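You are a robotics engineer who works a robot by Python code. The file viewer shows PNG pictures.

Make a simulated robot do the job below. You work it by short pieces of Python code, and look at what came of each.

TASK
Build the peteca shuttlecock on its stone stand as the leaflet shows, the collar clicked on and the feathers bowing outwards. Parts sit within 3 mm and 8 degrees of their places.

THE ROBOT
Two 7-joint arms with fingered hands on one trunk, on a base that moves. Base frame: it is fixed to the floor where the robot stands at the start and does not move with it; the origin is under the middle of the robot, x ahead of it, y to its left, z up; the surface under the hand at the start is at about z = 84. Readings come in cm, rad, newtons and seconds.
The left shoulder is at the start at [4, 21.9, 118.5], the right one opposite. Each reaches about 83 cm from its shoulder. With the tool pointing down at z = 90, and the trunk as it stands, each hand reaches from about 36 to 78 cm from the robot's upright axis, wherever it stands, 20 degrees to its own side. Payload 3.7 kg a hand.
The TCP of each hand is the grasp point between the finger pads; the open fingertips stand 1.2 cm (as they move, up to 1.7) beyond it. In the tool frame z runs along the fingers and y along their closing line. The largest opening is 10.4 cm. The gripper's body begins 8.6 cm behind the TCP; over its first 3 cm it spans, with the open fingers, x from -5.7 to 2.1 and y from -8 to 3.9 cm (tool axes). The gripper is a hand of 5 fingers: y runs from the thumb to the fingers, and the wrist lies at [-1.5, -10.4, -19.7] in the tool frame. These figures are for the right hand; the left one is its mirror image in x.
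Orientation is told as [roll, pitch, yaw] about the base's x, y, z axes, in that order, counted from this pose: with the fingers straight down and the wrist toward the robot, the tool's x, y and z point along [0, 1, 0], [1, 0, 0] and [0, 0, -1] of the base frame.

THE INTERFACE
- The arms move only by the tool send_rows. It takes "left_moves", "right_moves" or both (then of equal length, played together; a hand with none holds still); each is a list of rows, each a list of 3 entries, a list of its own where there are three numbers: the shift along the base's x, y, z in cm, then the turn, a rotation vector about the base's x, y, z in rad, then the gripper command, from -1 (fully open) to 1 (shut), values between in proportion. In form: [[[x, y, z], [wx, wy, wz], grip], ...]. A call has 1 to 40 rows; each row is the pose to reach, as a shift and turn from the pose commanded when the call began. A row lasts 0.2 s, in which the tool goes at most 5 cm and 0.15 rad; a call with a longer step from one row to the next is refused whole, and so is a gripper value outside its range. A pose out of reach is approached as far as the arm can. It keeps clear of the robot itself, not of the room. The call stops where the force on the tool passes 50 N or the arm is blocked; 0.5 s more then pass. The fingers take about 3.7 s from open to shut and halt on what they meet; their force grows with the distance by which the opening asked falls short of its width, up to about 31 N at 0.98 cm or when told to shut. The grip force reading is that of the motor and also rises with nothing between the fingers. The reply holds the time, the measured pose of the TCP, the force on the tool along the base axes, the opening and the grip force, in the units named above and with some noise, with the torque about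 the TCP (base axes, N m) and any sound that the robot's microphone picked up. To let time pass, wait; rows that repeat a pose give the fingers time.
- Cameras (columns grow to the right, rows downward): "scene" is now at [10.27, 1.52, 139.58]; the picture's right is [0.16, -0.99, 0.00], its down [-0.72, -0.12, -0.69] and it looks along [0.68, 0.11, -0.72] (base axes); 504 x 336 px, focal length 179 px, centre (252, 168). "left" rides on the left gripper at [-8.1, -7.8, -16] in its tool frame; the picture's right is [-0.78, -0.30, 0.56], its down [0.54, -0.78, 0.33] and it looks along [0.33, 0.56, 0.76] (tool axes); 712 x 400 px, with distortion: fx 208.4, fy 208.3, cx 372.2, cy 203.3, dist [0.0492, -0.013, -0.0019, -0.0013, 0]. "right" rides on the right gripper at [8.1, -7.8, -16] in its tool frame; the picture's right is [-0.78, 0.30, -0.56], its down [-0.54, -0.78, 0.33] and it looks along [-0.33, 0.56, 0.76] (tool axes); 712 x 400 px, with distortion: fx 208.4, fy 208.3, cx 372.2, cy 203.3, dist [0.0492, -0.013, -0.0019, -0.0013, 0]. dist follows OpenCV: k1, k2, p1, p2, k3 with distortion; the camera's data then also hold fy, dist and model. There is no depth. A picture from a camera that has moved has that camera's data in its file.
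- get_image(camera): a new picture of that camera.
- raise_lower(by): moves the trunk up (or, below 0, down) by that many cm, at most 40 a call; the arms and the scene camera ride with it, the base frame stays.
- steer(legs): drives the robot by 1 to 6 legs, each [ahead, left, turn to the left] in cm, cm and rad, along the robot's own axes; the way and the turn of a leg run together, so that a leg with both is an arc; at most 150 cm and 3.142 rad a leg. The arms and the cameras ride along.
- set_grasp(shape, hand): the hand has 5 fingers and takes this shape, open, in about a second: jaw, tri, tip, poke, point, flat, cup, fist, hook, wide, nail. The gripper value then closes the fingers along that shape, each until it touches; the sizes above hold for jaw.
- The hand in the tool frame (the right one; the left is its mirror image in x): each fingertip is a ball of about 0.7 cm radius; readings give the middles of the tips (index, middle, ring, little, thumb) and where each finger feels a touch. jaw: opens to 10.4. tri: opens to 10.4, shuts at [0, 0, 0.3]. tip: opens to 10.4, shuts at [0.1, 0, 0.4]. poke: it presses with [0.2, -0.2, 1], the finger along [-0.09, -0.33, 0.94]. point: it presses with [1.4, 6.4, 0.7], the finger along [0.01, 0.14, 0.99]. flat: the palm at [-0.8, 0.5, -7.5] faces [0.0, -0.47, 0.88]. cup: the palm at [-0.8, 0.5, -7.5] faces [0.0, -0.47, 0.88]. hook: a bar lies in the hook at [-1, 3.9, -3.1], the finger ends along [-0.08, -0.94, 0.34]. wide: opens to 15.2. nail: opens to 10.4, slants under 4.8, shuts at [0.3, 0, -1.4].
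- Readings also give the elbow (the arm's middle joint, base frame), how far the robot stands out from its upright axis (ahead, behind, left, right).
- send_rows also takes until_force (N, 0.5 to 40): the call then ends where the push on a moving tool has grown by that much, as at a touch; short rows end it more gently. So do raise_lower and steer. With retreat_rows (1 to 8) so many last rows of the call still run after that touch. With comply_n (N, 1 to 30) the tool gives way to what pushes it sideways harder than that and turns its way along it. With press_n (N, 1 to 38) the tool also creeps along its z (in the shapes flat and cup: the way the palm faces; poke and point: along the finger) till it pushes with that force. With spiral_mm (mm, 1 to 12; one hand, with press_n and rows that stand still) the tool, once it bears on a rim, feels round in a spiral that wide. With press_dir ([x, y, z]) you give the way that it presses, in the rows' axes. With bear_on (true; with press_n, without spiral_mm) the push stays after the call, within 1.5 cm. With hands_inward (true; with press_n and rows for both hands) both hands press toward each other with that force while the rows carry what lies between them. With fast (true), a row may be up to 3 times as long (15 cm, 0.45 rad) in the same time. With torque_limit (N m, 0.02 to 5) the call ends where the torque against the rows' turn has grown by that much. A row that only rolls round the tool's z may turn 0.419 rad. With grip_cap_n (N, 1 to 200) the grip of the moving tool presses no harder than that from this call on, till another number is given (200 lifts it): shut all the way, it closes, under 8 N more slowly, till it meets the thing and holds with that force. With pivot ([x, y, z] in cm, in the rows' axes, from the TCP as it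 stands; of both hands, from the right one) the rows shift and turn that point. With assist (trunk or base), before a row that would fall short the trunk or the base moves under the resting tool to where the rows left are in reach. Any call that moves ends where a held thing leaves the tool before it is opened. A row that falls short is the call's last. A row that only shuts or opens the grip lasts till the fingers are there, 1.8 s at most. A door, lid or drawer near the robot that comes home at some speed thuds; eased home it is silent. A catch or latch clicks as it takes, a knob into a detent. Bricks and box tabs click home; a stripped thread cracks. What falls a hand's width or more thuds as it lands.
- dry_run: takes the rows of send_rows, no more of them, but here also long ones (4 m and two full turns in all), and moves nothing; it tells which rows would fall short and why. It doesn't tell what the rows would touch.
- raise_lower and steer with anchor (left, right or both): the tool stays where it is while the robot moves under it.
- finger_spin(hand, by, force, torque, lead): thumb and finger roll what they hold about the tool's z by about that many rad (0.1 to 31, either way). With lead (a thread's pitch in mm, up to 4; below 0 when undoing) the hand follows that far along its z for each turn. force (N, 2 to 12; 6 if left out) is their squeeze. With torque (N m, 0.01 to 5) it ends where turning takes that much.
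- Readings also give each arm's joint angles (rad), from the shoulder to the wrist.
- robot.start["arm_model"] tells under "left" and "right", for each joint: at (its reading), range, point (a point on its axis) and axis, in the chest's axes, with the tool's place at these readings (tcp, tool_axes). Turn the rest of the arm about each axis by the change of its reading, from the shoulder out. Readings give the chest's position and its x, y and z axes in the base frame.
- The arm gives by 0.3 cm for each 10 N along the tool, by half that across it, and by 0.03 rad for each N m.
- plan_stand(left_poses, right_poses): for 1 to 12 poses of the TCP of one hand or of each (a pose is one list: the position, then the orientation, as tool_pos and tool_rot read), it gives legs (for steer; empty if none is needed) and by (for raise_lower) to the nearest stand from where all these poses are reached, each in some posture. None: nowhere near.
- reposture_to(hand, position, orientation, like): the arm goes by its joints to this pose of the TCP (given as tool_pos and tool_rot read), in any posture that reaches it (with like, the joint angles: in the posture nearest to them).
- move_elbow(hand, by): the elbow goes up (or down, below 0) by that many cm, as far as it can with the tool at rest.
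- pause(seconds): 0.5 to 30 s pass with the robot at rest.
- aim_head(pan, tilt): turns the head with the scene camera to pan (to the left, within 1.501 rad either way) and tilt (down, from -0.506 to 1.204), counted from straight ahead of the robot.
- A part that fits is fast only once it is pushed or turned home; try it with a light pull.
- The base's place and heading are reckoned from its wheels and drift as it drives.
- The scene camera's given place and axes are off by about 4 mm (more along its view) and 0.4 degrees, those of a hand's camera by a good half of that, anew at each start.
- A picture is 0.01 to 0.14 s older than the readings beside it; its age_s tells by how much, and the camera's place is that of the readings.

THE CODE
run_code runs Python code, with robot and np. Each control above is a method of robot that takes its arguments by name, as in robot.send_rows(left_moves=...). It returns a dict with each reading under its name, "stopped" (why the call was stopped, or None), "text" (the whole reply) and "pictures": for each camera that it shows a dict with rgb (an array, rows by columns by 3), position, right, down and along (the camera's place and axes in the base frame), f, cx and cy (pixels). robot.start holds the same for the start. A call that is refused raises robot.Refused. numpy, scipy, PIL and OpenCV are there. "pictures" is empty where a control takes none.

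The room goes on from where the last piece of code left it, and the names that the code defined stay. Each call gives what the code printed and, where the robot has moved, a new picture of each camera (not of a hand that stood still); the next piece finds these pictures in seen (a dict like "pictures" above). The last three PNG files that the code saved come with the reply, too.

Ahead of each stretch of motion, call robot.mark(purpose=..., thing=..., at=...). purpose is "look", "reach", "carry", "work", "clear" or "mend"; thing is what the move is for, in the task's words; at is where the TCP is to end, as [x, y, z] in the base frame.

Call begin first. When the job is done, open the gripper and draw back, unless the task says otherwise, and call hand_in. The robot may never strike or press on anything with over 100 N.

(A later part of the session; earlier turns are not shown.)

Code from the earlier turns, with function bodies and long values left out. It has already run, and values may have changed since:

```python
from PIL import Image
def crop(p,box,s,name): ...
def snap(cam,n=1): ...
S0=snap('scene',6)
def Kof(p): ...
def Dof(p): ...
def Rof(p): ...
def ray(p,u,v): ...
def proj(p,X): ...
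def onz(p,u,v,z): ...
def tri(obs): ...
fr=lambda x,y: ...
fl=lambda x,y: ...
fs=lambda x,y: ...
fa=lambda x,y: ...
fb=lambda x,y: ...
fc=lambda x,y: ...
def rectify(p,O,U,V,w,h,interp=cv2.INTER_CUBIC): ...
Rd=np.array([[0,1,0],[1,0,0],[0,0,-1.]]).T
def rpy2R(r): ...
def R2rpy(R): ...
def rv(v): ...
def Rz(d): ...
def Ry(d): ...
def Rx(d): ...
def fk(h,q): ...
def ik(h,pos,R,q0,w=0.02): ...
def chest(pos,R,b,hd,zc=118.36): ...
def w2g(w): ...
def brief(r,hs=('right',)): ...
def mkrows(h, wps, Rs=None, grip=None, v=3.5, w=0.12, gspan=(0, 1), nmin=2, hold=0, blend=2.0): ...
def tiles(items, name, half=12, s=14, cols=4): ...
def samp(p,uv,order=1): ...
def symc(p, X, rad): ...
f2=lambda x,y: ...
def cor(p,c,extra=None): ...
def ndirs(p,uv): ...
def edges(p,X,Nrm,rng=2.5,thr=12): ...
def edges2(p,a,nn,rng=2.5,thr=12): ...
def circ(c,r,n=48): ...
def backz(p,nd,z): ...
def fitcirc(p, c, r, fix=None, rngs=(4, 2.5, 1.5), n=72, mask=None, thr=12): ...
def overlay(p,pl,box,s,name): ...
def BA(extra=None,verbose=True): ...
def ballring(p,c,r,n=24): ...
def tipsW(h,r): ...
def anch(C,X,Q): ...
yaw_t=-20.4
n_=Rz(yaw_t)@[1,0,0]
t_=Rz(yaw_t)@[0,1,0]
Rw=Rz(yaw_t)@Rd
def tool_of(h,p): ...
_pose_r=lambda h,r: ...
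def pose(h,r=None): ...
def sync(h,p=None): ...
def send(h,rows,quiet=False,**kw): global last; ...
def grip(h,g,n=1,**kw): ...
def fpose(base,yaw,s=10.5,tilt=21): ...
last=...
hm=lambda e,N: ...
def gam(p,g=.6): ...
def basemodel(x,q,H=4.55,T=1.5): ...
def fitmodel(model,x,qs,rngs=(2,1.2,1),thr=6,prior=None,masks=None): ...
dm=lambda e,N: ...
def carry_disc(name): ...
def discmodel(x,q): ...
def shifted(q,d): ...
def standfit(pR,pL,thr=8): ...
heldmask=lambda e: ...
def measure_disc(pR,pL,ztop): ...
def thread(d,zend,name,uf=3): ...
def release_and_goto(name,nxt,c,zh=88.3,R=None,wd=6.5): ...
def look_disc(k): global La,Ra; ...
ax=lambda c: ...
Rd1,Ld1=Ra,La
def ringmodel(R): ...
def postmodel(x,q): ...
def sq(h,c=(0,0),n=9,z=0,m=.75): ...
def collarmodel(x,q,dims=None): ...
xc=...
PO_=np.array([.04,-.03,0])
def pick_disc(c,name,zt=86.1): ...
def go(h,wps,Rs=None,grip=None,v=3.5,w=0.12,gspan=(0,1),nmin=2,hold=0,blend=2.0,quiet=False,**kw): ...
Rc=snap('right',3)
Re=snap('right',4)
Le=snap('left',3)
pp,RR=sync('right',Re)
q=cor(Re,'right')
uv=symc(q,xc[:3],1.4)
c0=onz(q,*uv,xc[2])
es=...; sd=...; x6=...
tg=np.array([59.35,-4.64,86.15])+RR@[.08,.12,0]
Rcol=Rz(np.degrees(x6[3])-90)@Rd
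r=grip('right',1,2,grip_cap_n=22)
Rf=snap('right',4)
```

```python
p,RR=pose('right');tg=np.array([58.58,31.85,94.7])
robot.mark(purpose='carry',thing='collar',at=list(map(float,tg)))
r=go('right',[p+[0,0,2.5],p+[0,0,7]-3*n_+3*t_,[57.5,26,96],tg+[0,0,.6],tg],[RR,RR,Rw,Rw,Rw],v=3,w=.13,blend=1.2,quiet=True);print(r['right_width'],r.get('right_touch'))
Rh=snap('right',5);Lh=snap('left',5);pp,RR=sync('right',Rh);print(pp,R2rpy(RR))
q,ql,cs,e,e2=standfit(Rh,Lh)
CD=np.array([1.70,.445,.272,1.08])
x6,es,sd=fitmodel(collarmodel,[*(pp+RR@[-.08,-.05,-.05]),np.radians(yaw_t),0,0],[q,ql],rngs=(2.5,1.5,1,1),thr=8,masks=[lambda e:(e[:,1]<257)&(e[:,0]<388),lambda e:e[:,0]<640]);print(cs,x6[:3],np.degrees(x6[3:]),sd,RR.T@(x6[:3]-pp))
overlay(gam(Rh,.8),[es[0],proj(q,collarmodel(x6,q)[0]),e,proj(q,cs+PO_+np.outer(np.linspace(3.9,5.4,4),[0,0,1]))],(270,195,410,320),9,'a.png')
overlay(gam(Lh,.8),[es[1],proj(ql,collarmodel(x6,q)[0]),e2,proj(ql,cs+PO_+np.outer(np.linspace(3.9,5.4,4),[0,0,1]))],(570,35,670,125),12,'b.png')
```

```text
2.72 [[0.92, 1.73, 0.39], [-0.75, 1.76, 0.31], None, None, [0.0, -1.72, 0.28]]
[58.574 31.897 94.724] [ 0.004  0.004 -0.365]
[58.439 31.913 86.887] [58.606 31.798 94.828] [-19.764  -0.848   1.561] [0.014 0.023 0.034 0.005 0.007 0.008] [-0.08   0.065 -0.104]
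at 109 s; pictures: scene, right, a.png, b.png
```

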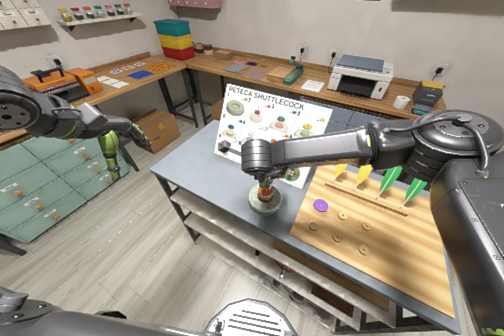

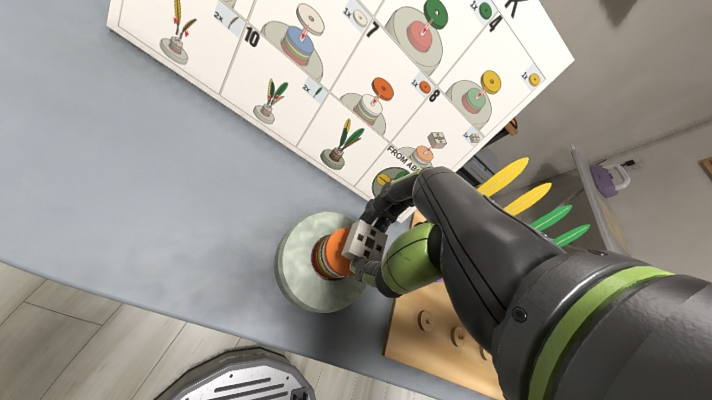

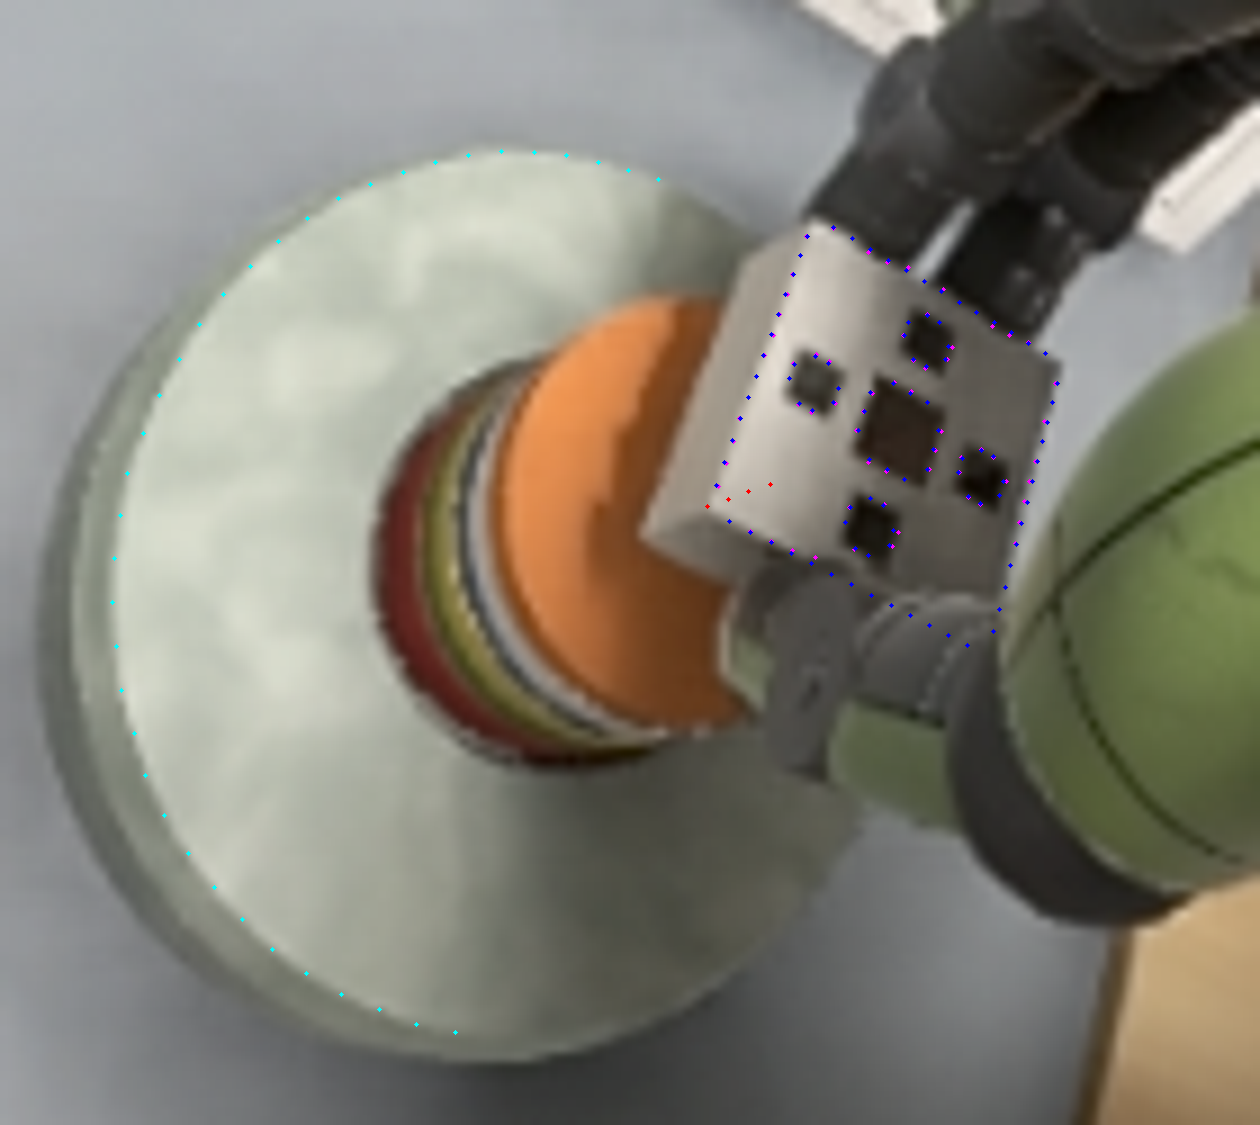

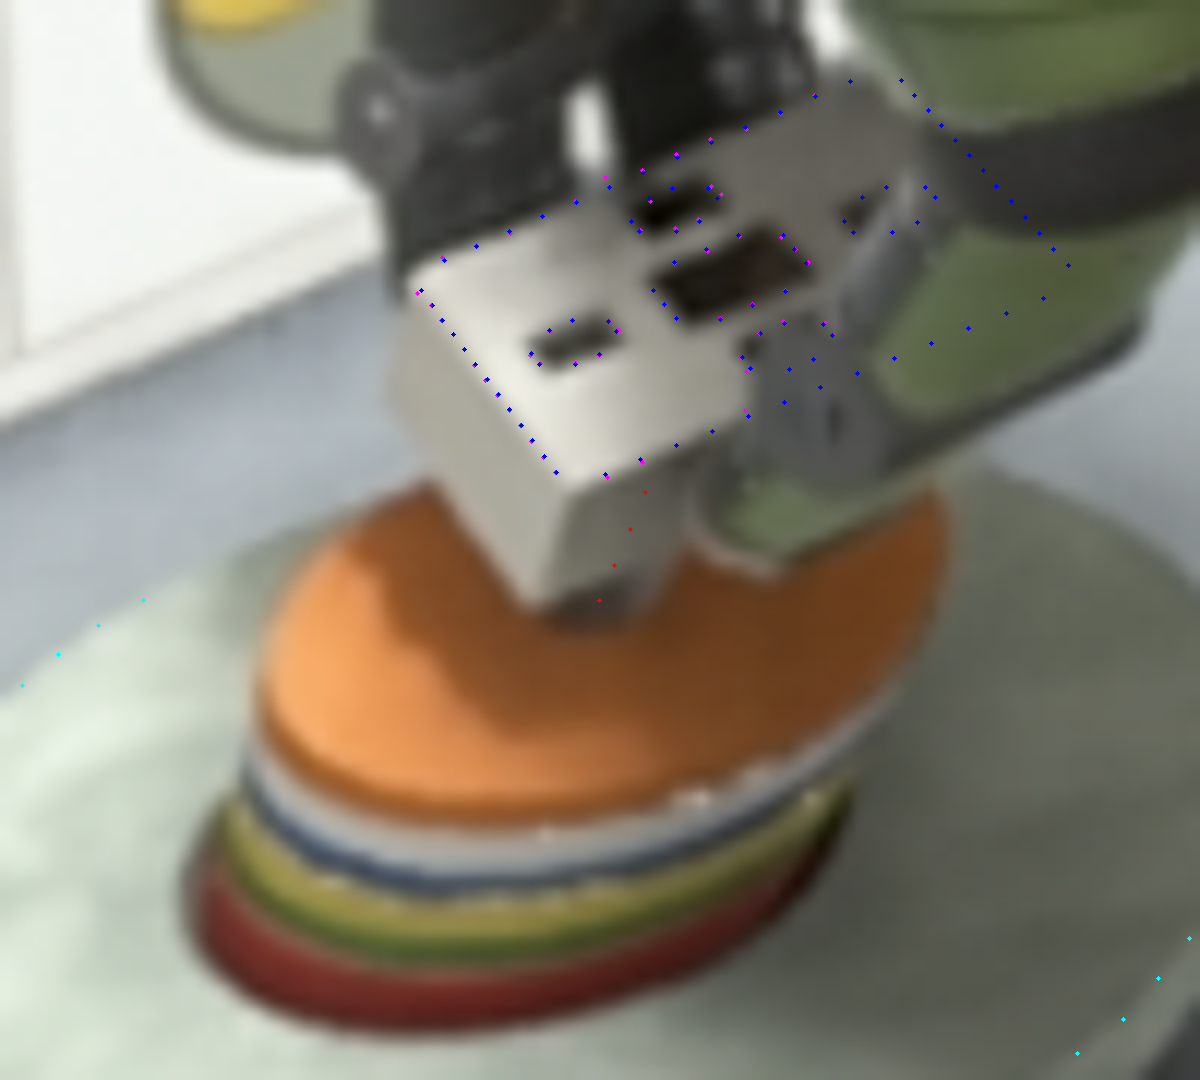

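```python
p,RR=pose('right');w_=[float(np.radians(.7)),float(np.radians(-1.3)),float(np.radians(-.6))]
robot.mark(purpose='carry',thing='collar',at=[float(p[0]-.12),float(p[1]+.09),92.3])
zs=[-.3,-.6,-.8,-1.,-1.2,-1.4,-1.6,-1.8,-1.95,-2.1,-2.25,-2.4,-2.55]
r=send('right',[[[-.12,.09,z],w_,1.] for z in zs],until_force=4)
Ri=snap('right',3);Li=snap('left',3);pp,RR=sync('right',Ri);print(pp)
def meas_collar(pR,pL):
    pp,RR=tool_of('right',pR);q,ql,cs,e,e2=standfit(pR,pL)
    x6,es,sd=fitmodel(collarmodel,[*(pp+RR@[-.08,.05,-.1]),np.radians(yaw_t),0,0],[q,ql],rngs=(2.5,1.5,1,1),thr=8,masks=[lambda e:(e[:,1]<257)&(e[:,0]<388),lambda e:e[:,0]<625]);print(cs,x6[:3]-cs,np.degrees(x6[3:]),RR.T@(x6[:3]-pp))
    overlay(gam(pR,.8),[proj(q,collarmodel(x6,q)[0])],(310,205,410,300),9,'a.png');overlay(gam(pL,.8),[proj(ql,collarmodel(x6,q)[0])],(570,45,670,125),10,'b.png')
meas_collar(Ri,Li)
```

```text
clock: 112.3
right_tool_pos: [58.54, 31.89, 92.46]
right_tool_rot: [0.022, -0.017, -0.372]
right_ft_force: [0.0, 0.6, 3.5]
right_torque: [0.01, 0.04, 0.04]
right_width: 2.72
right_grasp_force: 21.8
right_fingertips: [[0.92, 2.1, 0.44], [-0.84, 2.09, 0.32], [-2.57, -0.4, -6.57], [-3.68, -0.49, -7.13], [0.14, -2.18, 0.35]]
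right_touch: [[0.94, 1.75, 0.38], [-0.79, 1.69, 0.34], -, -, [0.05, -1.74, 0.28]]
right_joint angles: [1.67, 0.108, -1.892, 1.74, -2.131, 1.536, -1.044]
right joints allow a turn about the tool's z of: [4.538, -1.396]
[58.492 31.986 92.423]
[58.462 31.864 86.922] [0.056 0.063 5.683] [-20.381   0.205   0.135] [-0.041  0.049 -0.182]
at 112 s; pictures: scene, right, a.png, b.png
```

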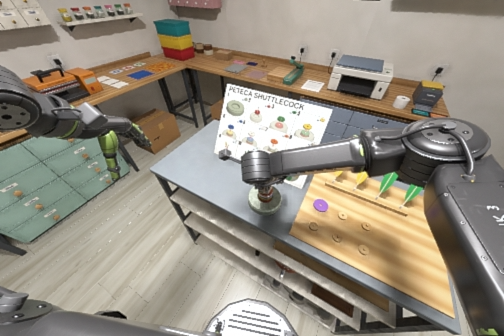

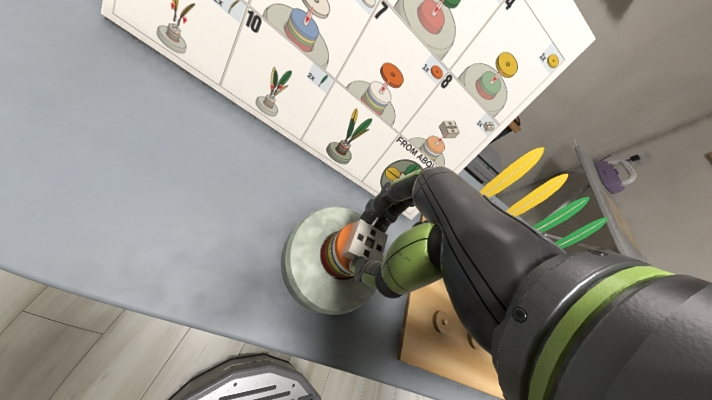

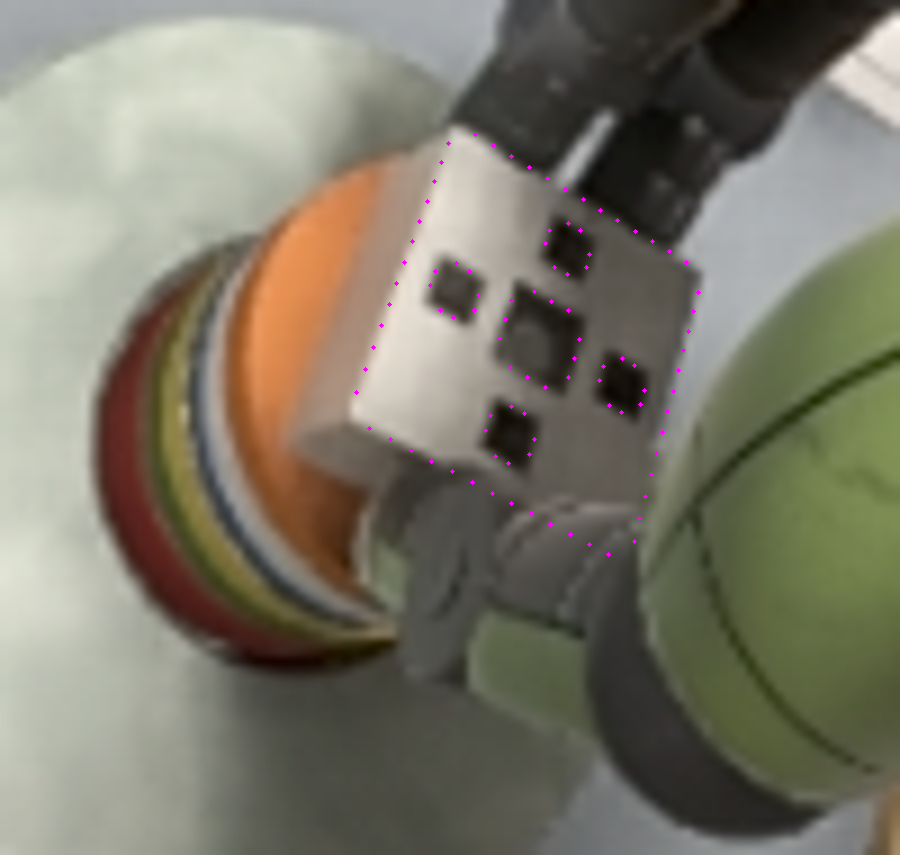

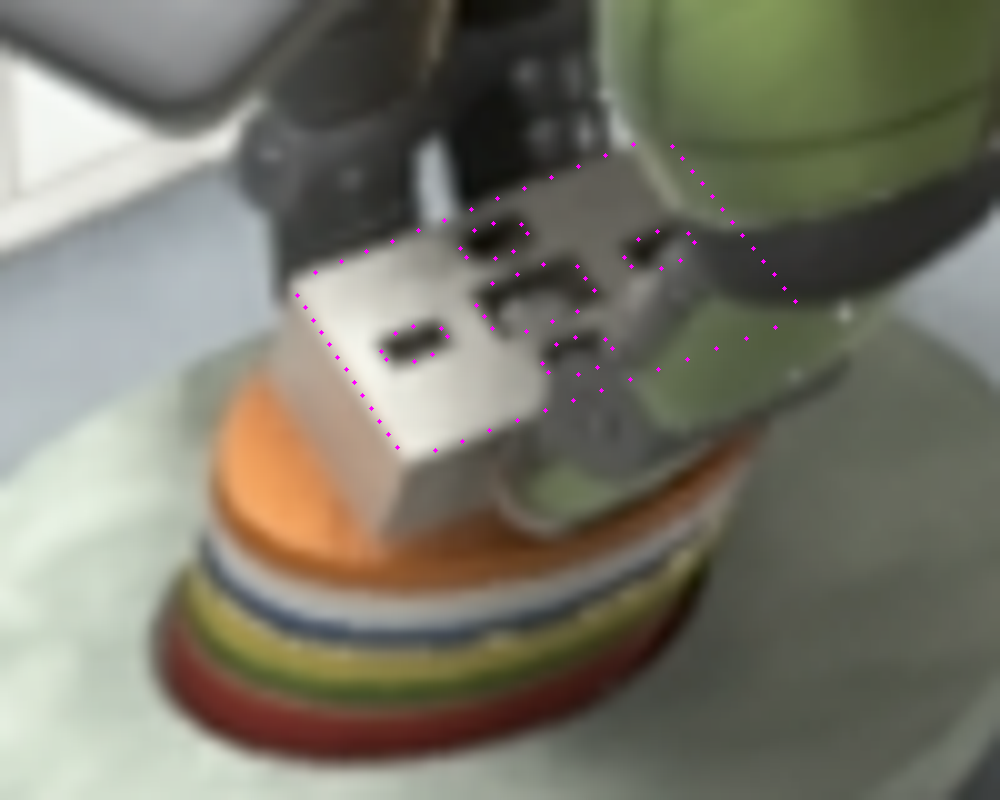

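```python
p,RR=pose('right')
robot.mark(purpose='work',thing='collar',at=[float(p[0]),float(p[1]),92.15])
r=send('right',[[[0,0,-z],[0,0,0],1.] for z in (.1,.2,.3,.4,.5,.6,.7,.8)],until_force=16,grip_cap_n=30)
Ri=snap('right',3);Li=snap('left',3);pp,RR=sync('right',Ri);print(pp)
meas_collar(Ri,Li)
```

```text
clock: 114.2
right_tool_pos: [58.47, 31.96, 92.24]
right_tool_rot: [0.027, -0.022, -0.372]
right_ft_force: [-1.6, -0.7, 15.2]
right_torque: [-0.01, 0.03, 0.0]
right_width: 2.56
right_grasp_force: 29.9
right_fingertips: [[0.79, 2.15, 0.47], [-0.99, 2.08, 0.26], [-2.57, -0.4, -6.57], [-3.68, -0.49, -7.13], [0.01, -2.22, 0.25]]
right_touch: [[0.96, 1.66, 0.39], [-1.0, 1.77, 0.29], -, -, [0.0, -1.67, 0.36]]
right_joint angles: [1.665, 0.105, -1.895, 1.735, -2.142, 1.532, -1.037]
right joints allow a turn about the tool's z of: [4.538, -1.396]
heard: snap
[58.499 32.002 92.103]
[58.455 31.809 86.827] [ 0.072 -0.01   5.472] [-22.009  -0.523   0.125] [-0.173  0.104 -0.199]
at 114 s; pictures: scene, a.png, b.png
```

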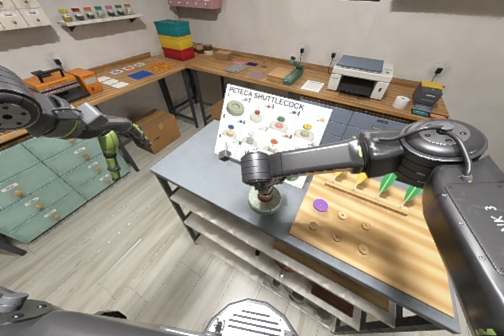

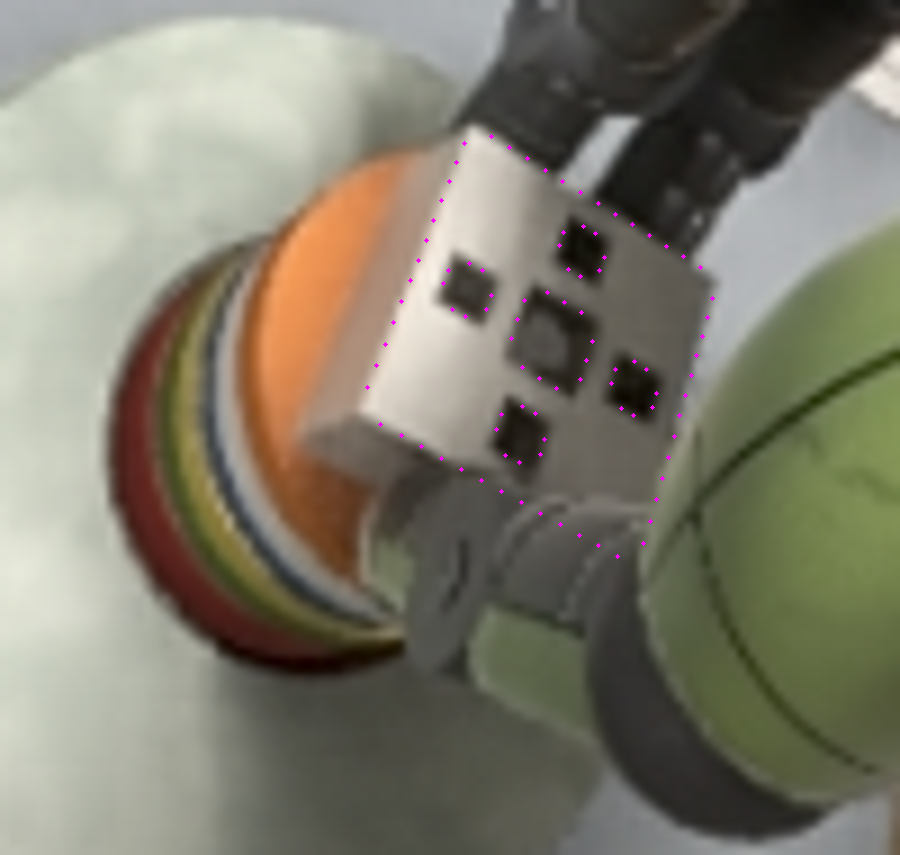

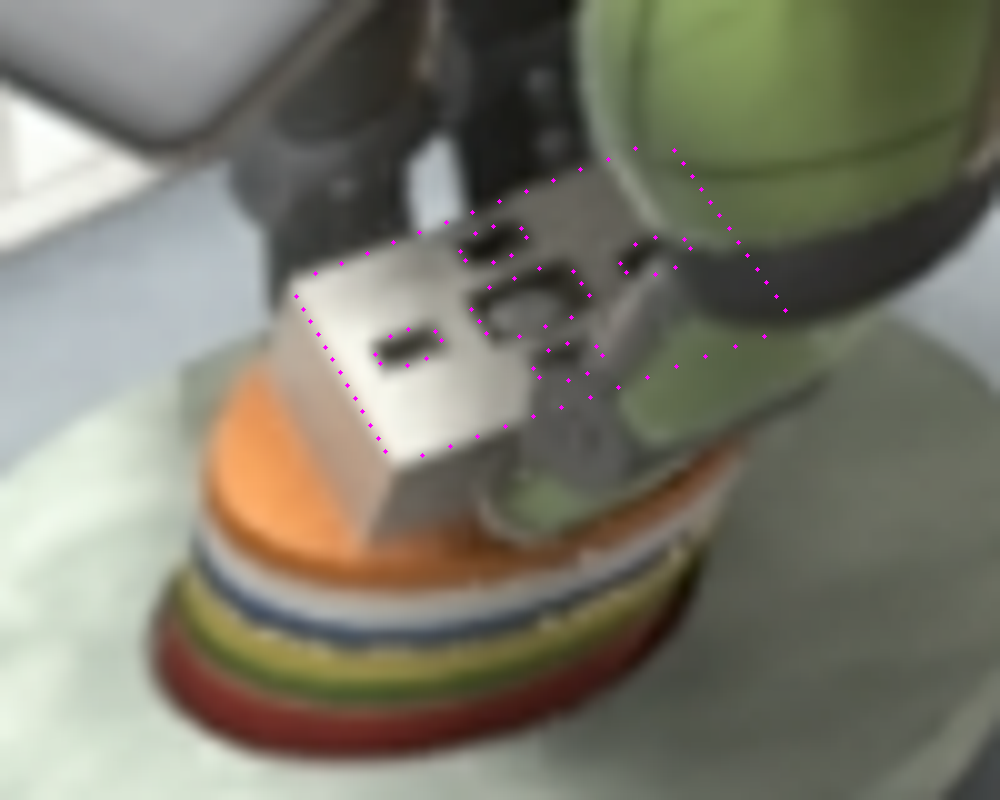

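```python
Ri0,Li0=Ri,Li
robot.mark(purpose='work',thing='collar',at=[float(p[0]),float(p[1]),92.5])
r=send('right',[[[0,0,z],[0,0,0],1.] for z in (.3,.6,.8,.97,.97,.97)])
Ri=snap('right',4);Li=snap('left',4);pp,RR=sync('right',Ri);print(pp)
meas_collar(Ri,Li)
Image.fromarray(np.hstack([np.array(Image.fromarray(gam(p_,.7)['rgb']).crop((578,85,648,128)).resize((700,430),Image.BICUBIC)) for p_ in (Li0,Li)])).save('c.png')
for p_ in (Li0,Li): print(p_['rgb'][104:124,603:607].mean(1)[:,1].round())
```

```text
clock: 115.6
right_tool_pos: [58.43, 32.08, 92.37]
right_tool_rot: [0.022, -0.014, -0.372]
right_ft_force: [-0.9, 0.5, 0.6]
right_mean force: [0.0, 0.5, 1.07]
right_torque: [0.03, 0.04, 0.02]
right_width: 2.45
right_grasp_force: 30.1
right_fingertips: [[0.89, 2.03, 0.4], [-0.81, 2.15, 0.29], [-2.57, -0.4, -6.57], [-3.68, -0.49, -7.13], [-0.04, -2.21, 0.27]]
right_touch: [[0.9, 1.65, 0.53], [-0.72, 1.66, 0.28], -, -, [-0.07, -1.62, 0.23]]
right_joint angles: [1.662, 0.112, -1.878, 1.744, -2.136, 1.55, -1.049]
right joints allow a turn about the tool's z of: [4.538, -1.396]
[58.531 32.101 92.357]
[58.614 31.951 86.894] [-0.049 -0.075  5.513] [-18.621   0.155   0.135] [-0.196  0.114 -0.052]
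[130. 154. 153. 112.  65.  71. 103. 119. 117.  86.  66.  64.  54.  33.  27.  23.  47. 120. 174. 187.]
[135. 156. 155. 108.  64.  70. 102. 120. 118.  86.  64.  64.  58.  34.  26.  24.  35.  96. 170. 192.]
at 116 s; pictures: scene, a.png, b.png, c.png
```

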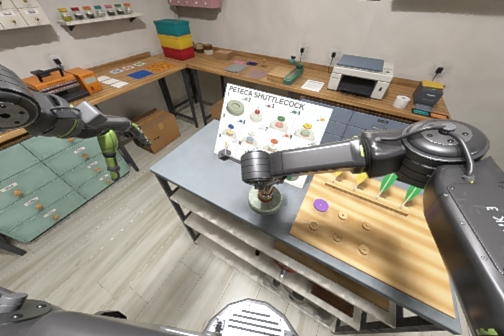

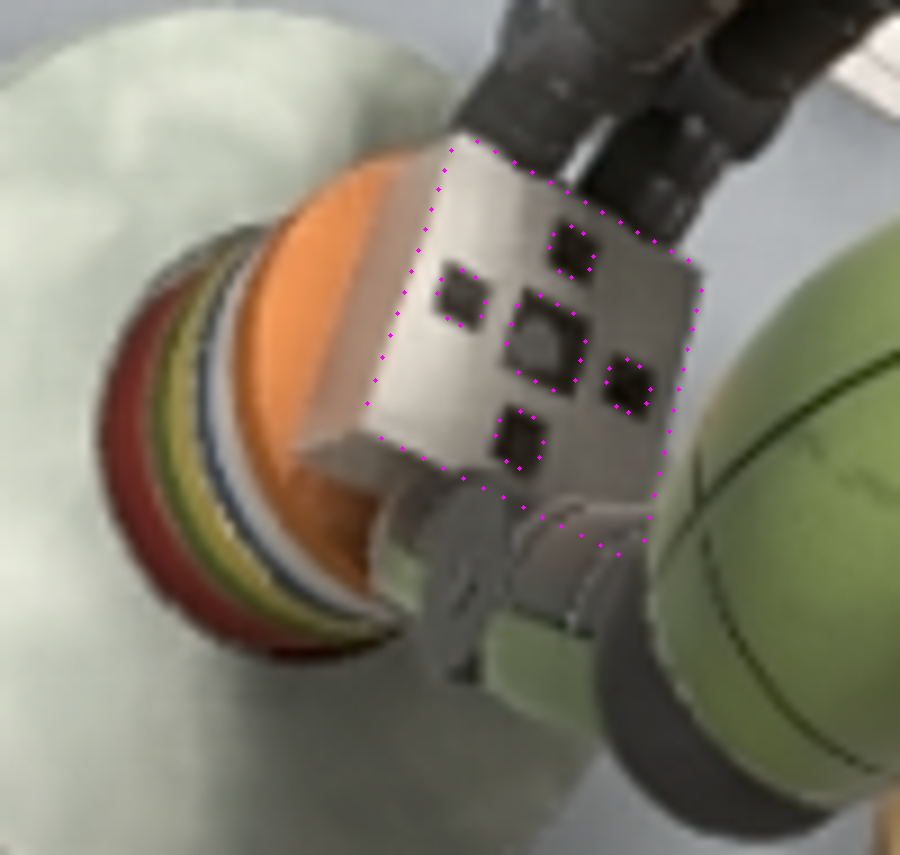

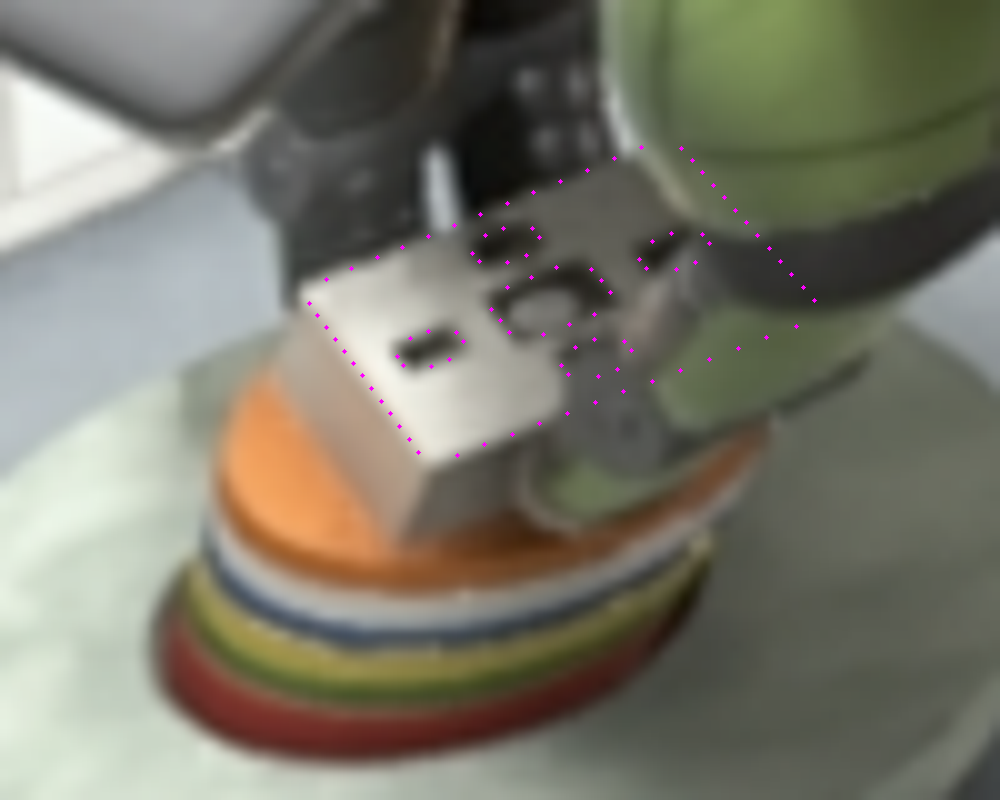

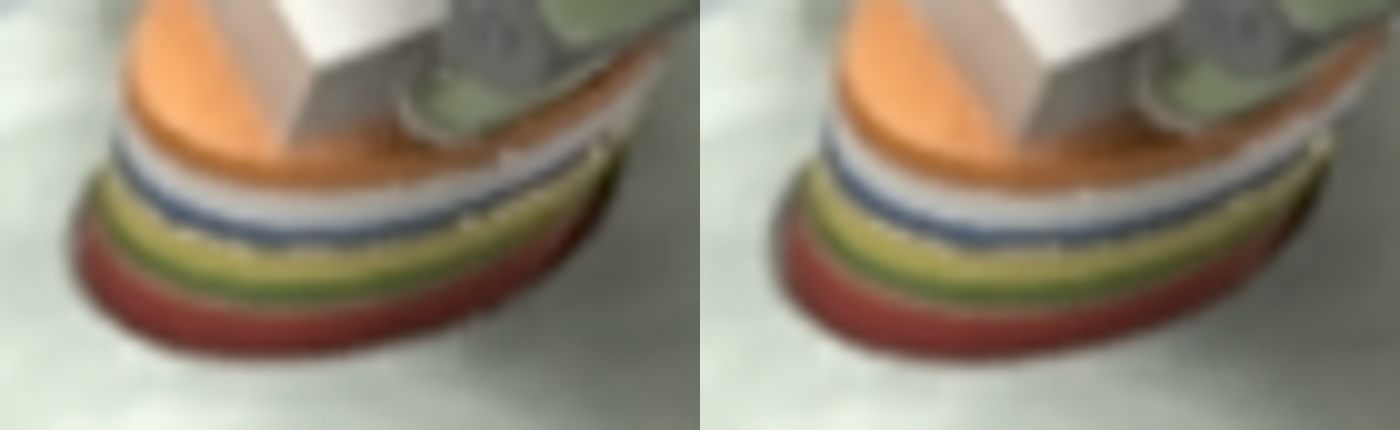

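```python
Li1=Li
r=send('right',[[[0,0,z],[0,0,0],1.] for z in (.15,.28,.28,.28)])
Ri=snap('right',4);Li=snap('left',4);pp,RR=sync('right',Ri);print(pp)
meas_collar(Ri,Li)
Image.fromarray(np.hstack([np.array(Image.fromarray(gam(p_,.7)['rgb']).crop((578,85,648,128)).resize((700,430),Image.BICUBIC)) for p_ in (Li1,Li)])).save('c.png')
for p_ in (Li1,Li): print(p_['rgb'][104:124,603:607].mean(1)[:,1].round())
```

```text
clock: 116.5
right_tool_pos: [58.43, 31.91, 92.66]
right_tool_rot: [0.022, -0.014, -0.372]
right_ft_force: [0.5, 1.2, -0.2]
right_mean force: [0.02, -0.05, -0.48]
right_torque: [0.01, -0.02, 0.01]
right_width: 2.45
right_grasp_force: 30.0
right_fingertips: [[0.89, 2.03, 0.4], [-0.74, 2.25, 0.31], [-2.57, -0.4, -6.57], [-3.68, -0.49, -7.13], [-0.09, -2.16, 0.32]]
right_touch: [[0.9, 1.59, 0.4], [-0.8, 1.67, 0.3], -, -, [-0.04, -1.68, 0.23]]
right_joint angles: [1.667, 0.113, -1.874, 1.745, -2.133, 1.552, -1.051]
right joints allow a turn about the tool's z of: [4.712, -1.396]
[58.333 31.951 92.572]
[58.379 31.84  86.881] [-0.013 -0.102  5.759] [-18.023   0.148   0.02 ] [-0.185  0.109 -0.071]
[135. 156. 155. 108.  64.  70. 102. 120. 118.  86.  64.  64.  58.  34.  26.  24.  35.  96. 170. 192.]
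[161. 141.  78.  64. 102. 128. 124. 110.  84.  70.  68.  50.  35.  30.  28.  26.  37.  98. 175. 200.]
at 117 s; pictures: scene, a.png, b.png, c.png
```

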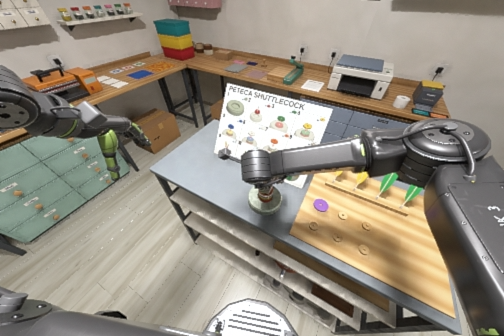

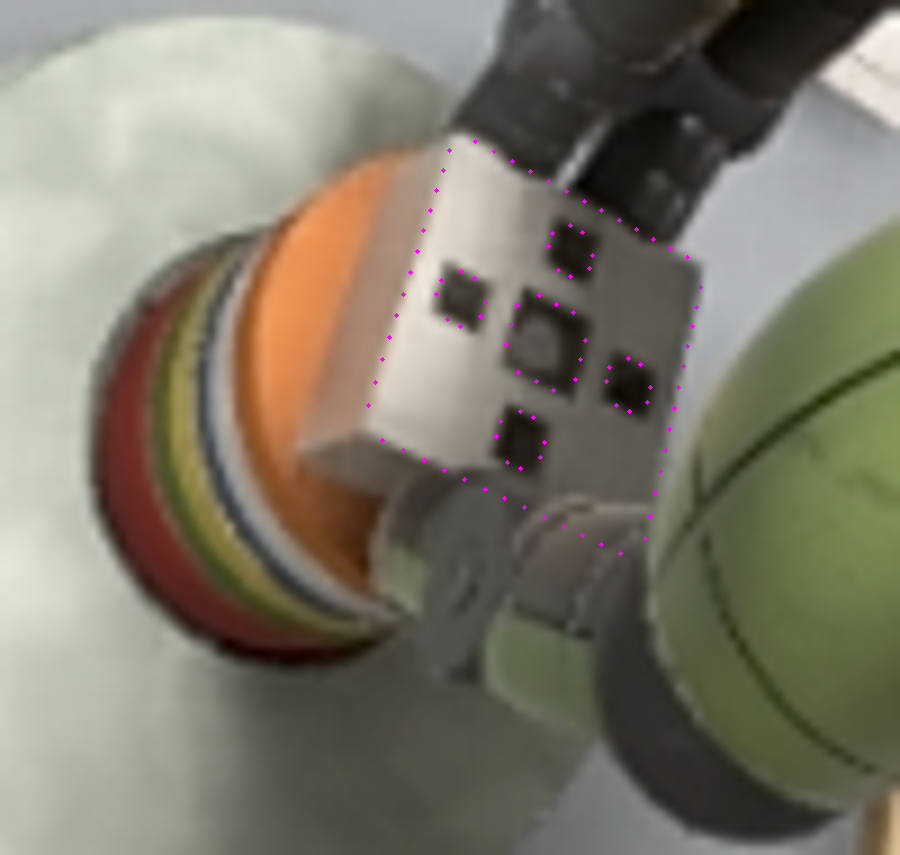

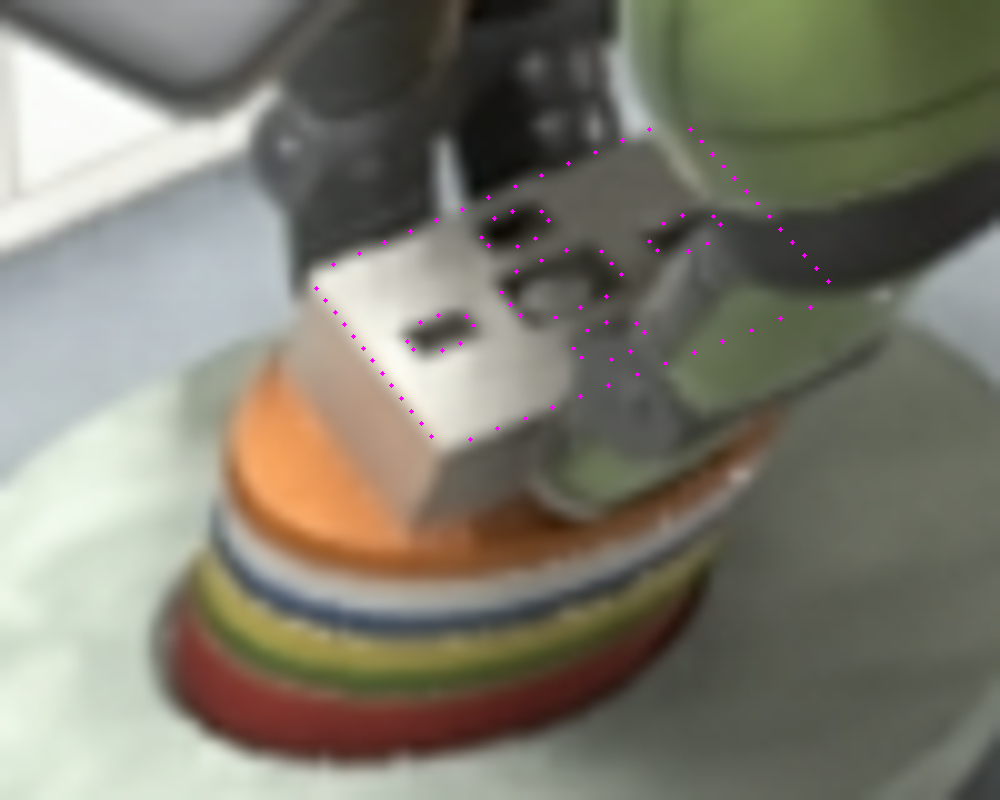

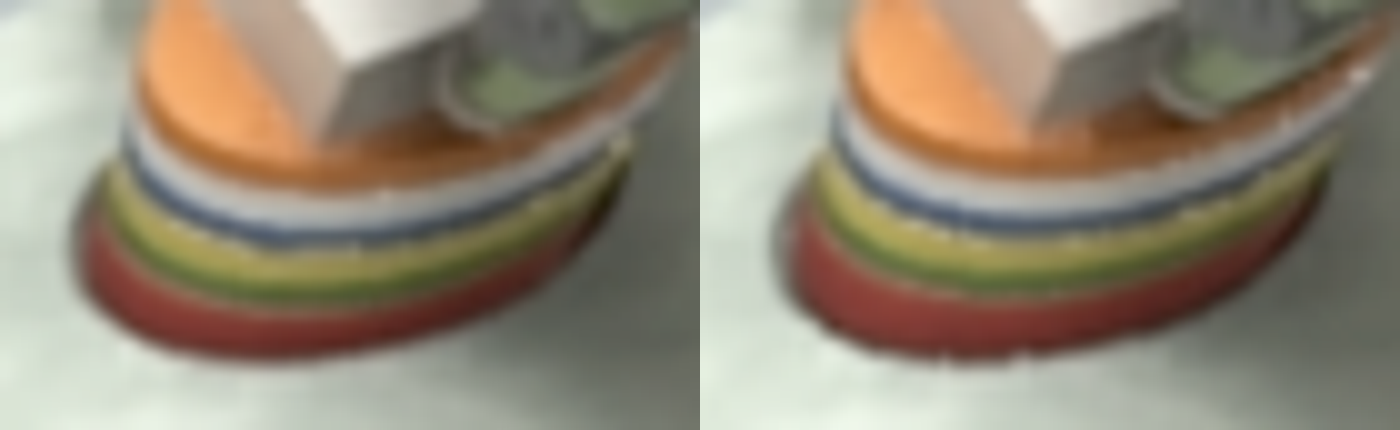

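```python
r=send('right',[[[0,.07,-.12],[0,0,0],1.],[[0,.08,-.25],[0,0,0],1.],[[0,.08,-.35],[0,0,0],1.]],quiet=True);print(r['right_ft_force'])
robot.mark(purpose='clear',thing='collar',at=[58.4,32.0,96.0])
r=send('right',[[[0,0,0],[0,0,0],w2g(5.0)]])
Ri=snap('right',4);Li=snap('left',4);pp,RR=sync('right',Ri);print(pp)
meas_collar(Ri,Li)
crop(Rd1,(380,10,610,215),6,'c.png')
```

```text
[0.3, -0.1, 0.2]
clock: 118.9
right_tool_pos: [58.48, 32.08, 92.43]
right_tool_rot: [0.022, -0.014, -0.372]
right_ft_force: [0.3, 0.2, -0.3]
right_mean force: [0.05, -0.03, 0.16]
right_torque: [-0.02, -0.01, 0.02]
right_width: 5.08
right_grasp_force: 0.0
right_fingertips: [[0.94, 3.18, 0.32], [-0.88, 3.17, 0.41], [-2.45, -0.69, -5.6], [-3.61, -0.78, -6.28], [-0.01, -3.33, 0.31]]
right_joint angles: [1.662, 0.108, -1.878, 1.74, -2.136, 1.548, -1.051]
right joints allow a turn about the tool's z of: [4.538, -1.396]
[58.442 32.042 92.267]
[58.462 31.788 86.785] [0.019 0.082 5.571] [-21.37   -0.022  -0.029] [-0.143  0.1   -0.09 ]
at 119 s; pictures: scene, right, a.png, b.png, c.png
```

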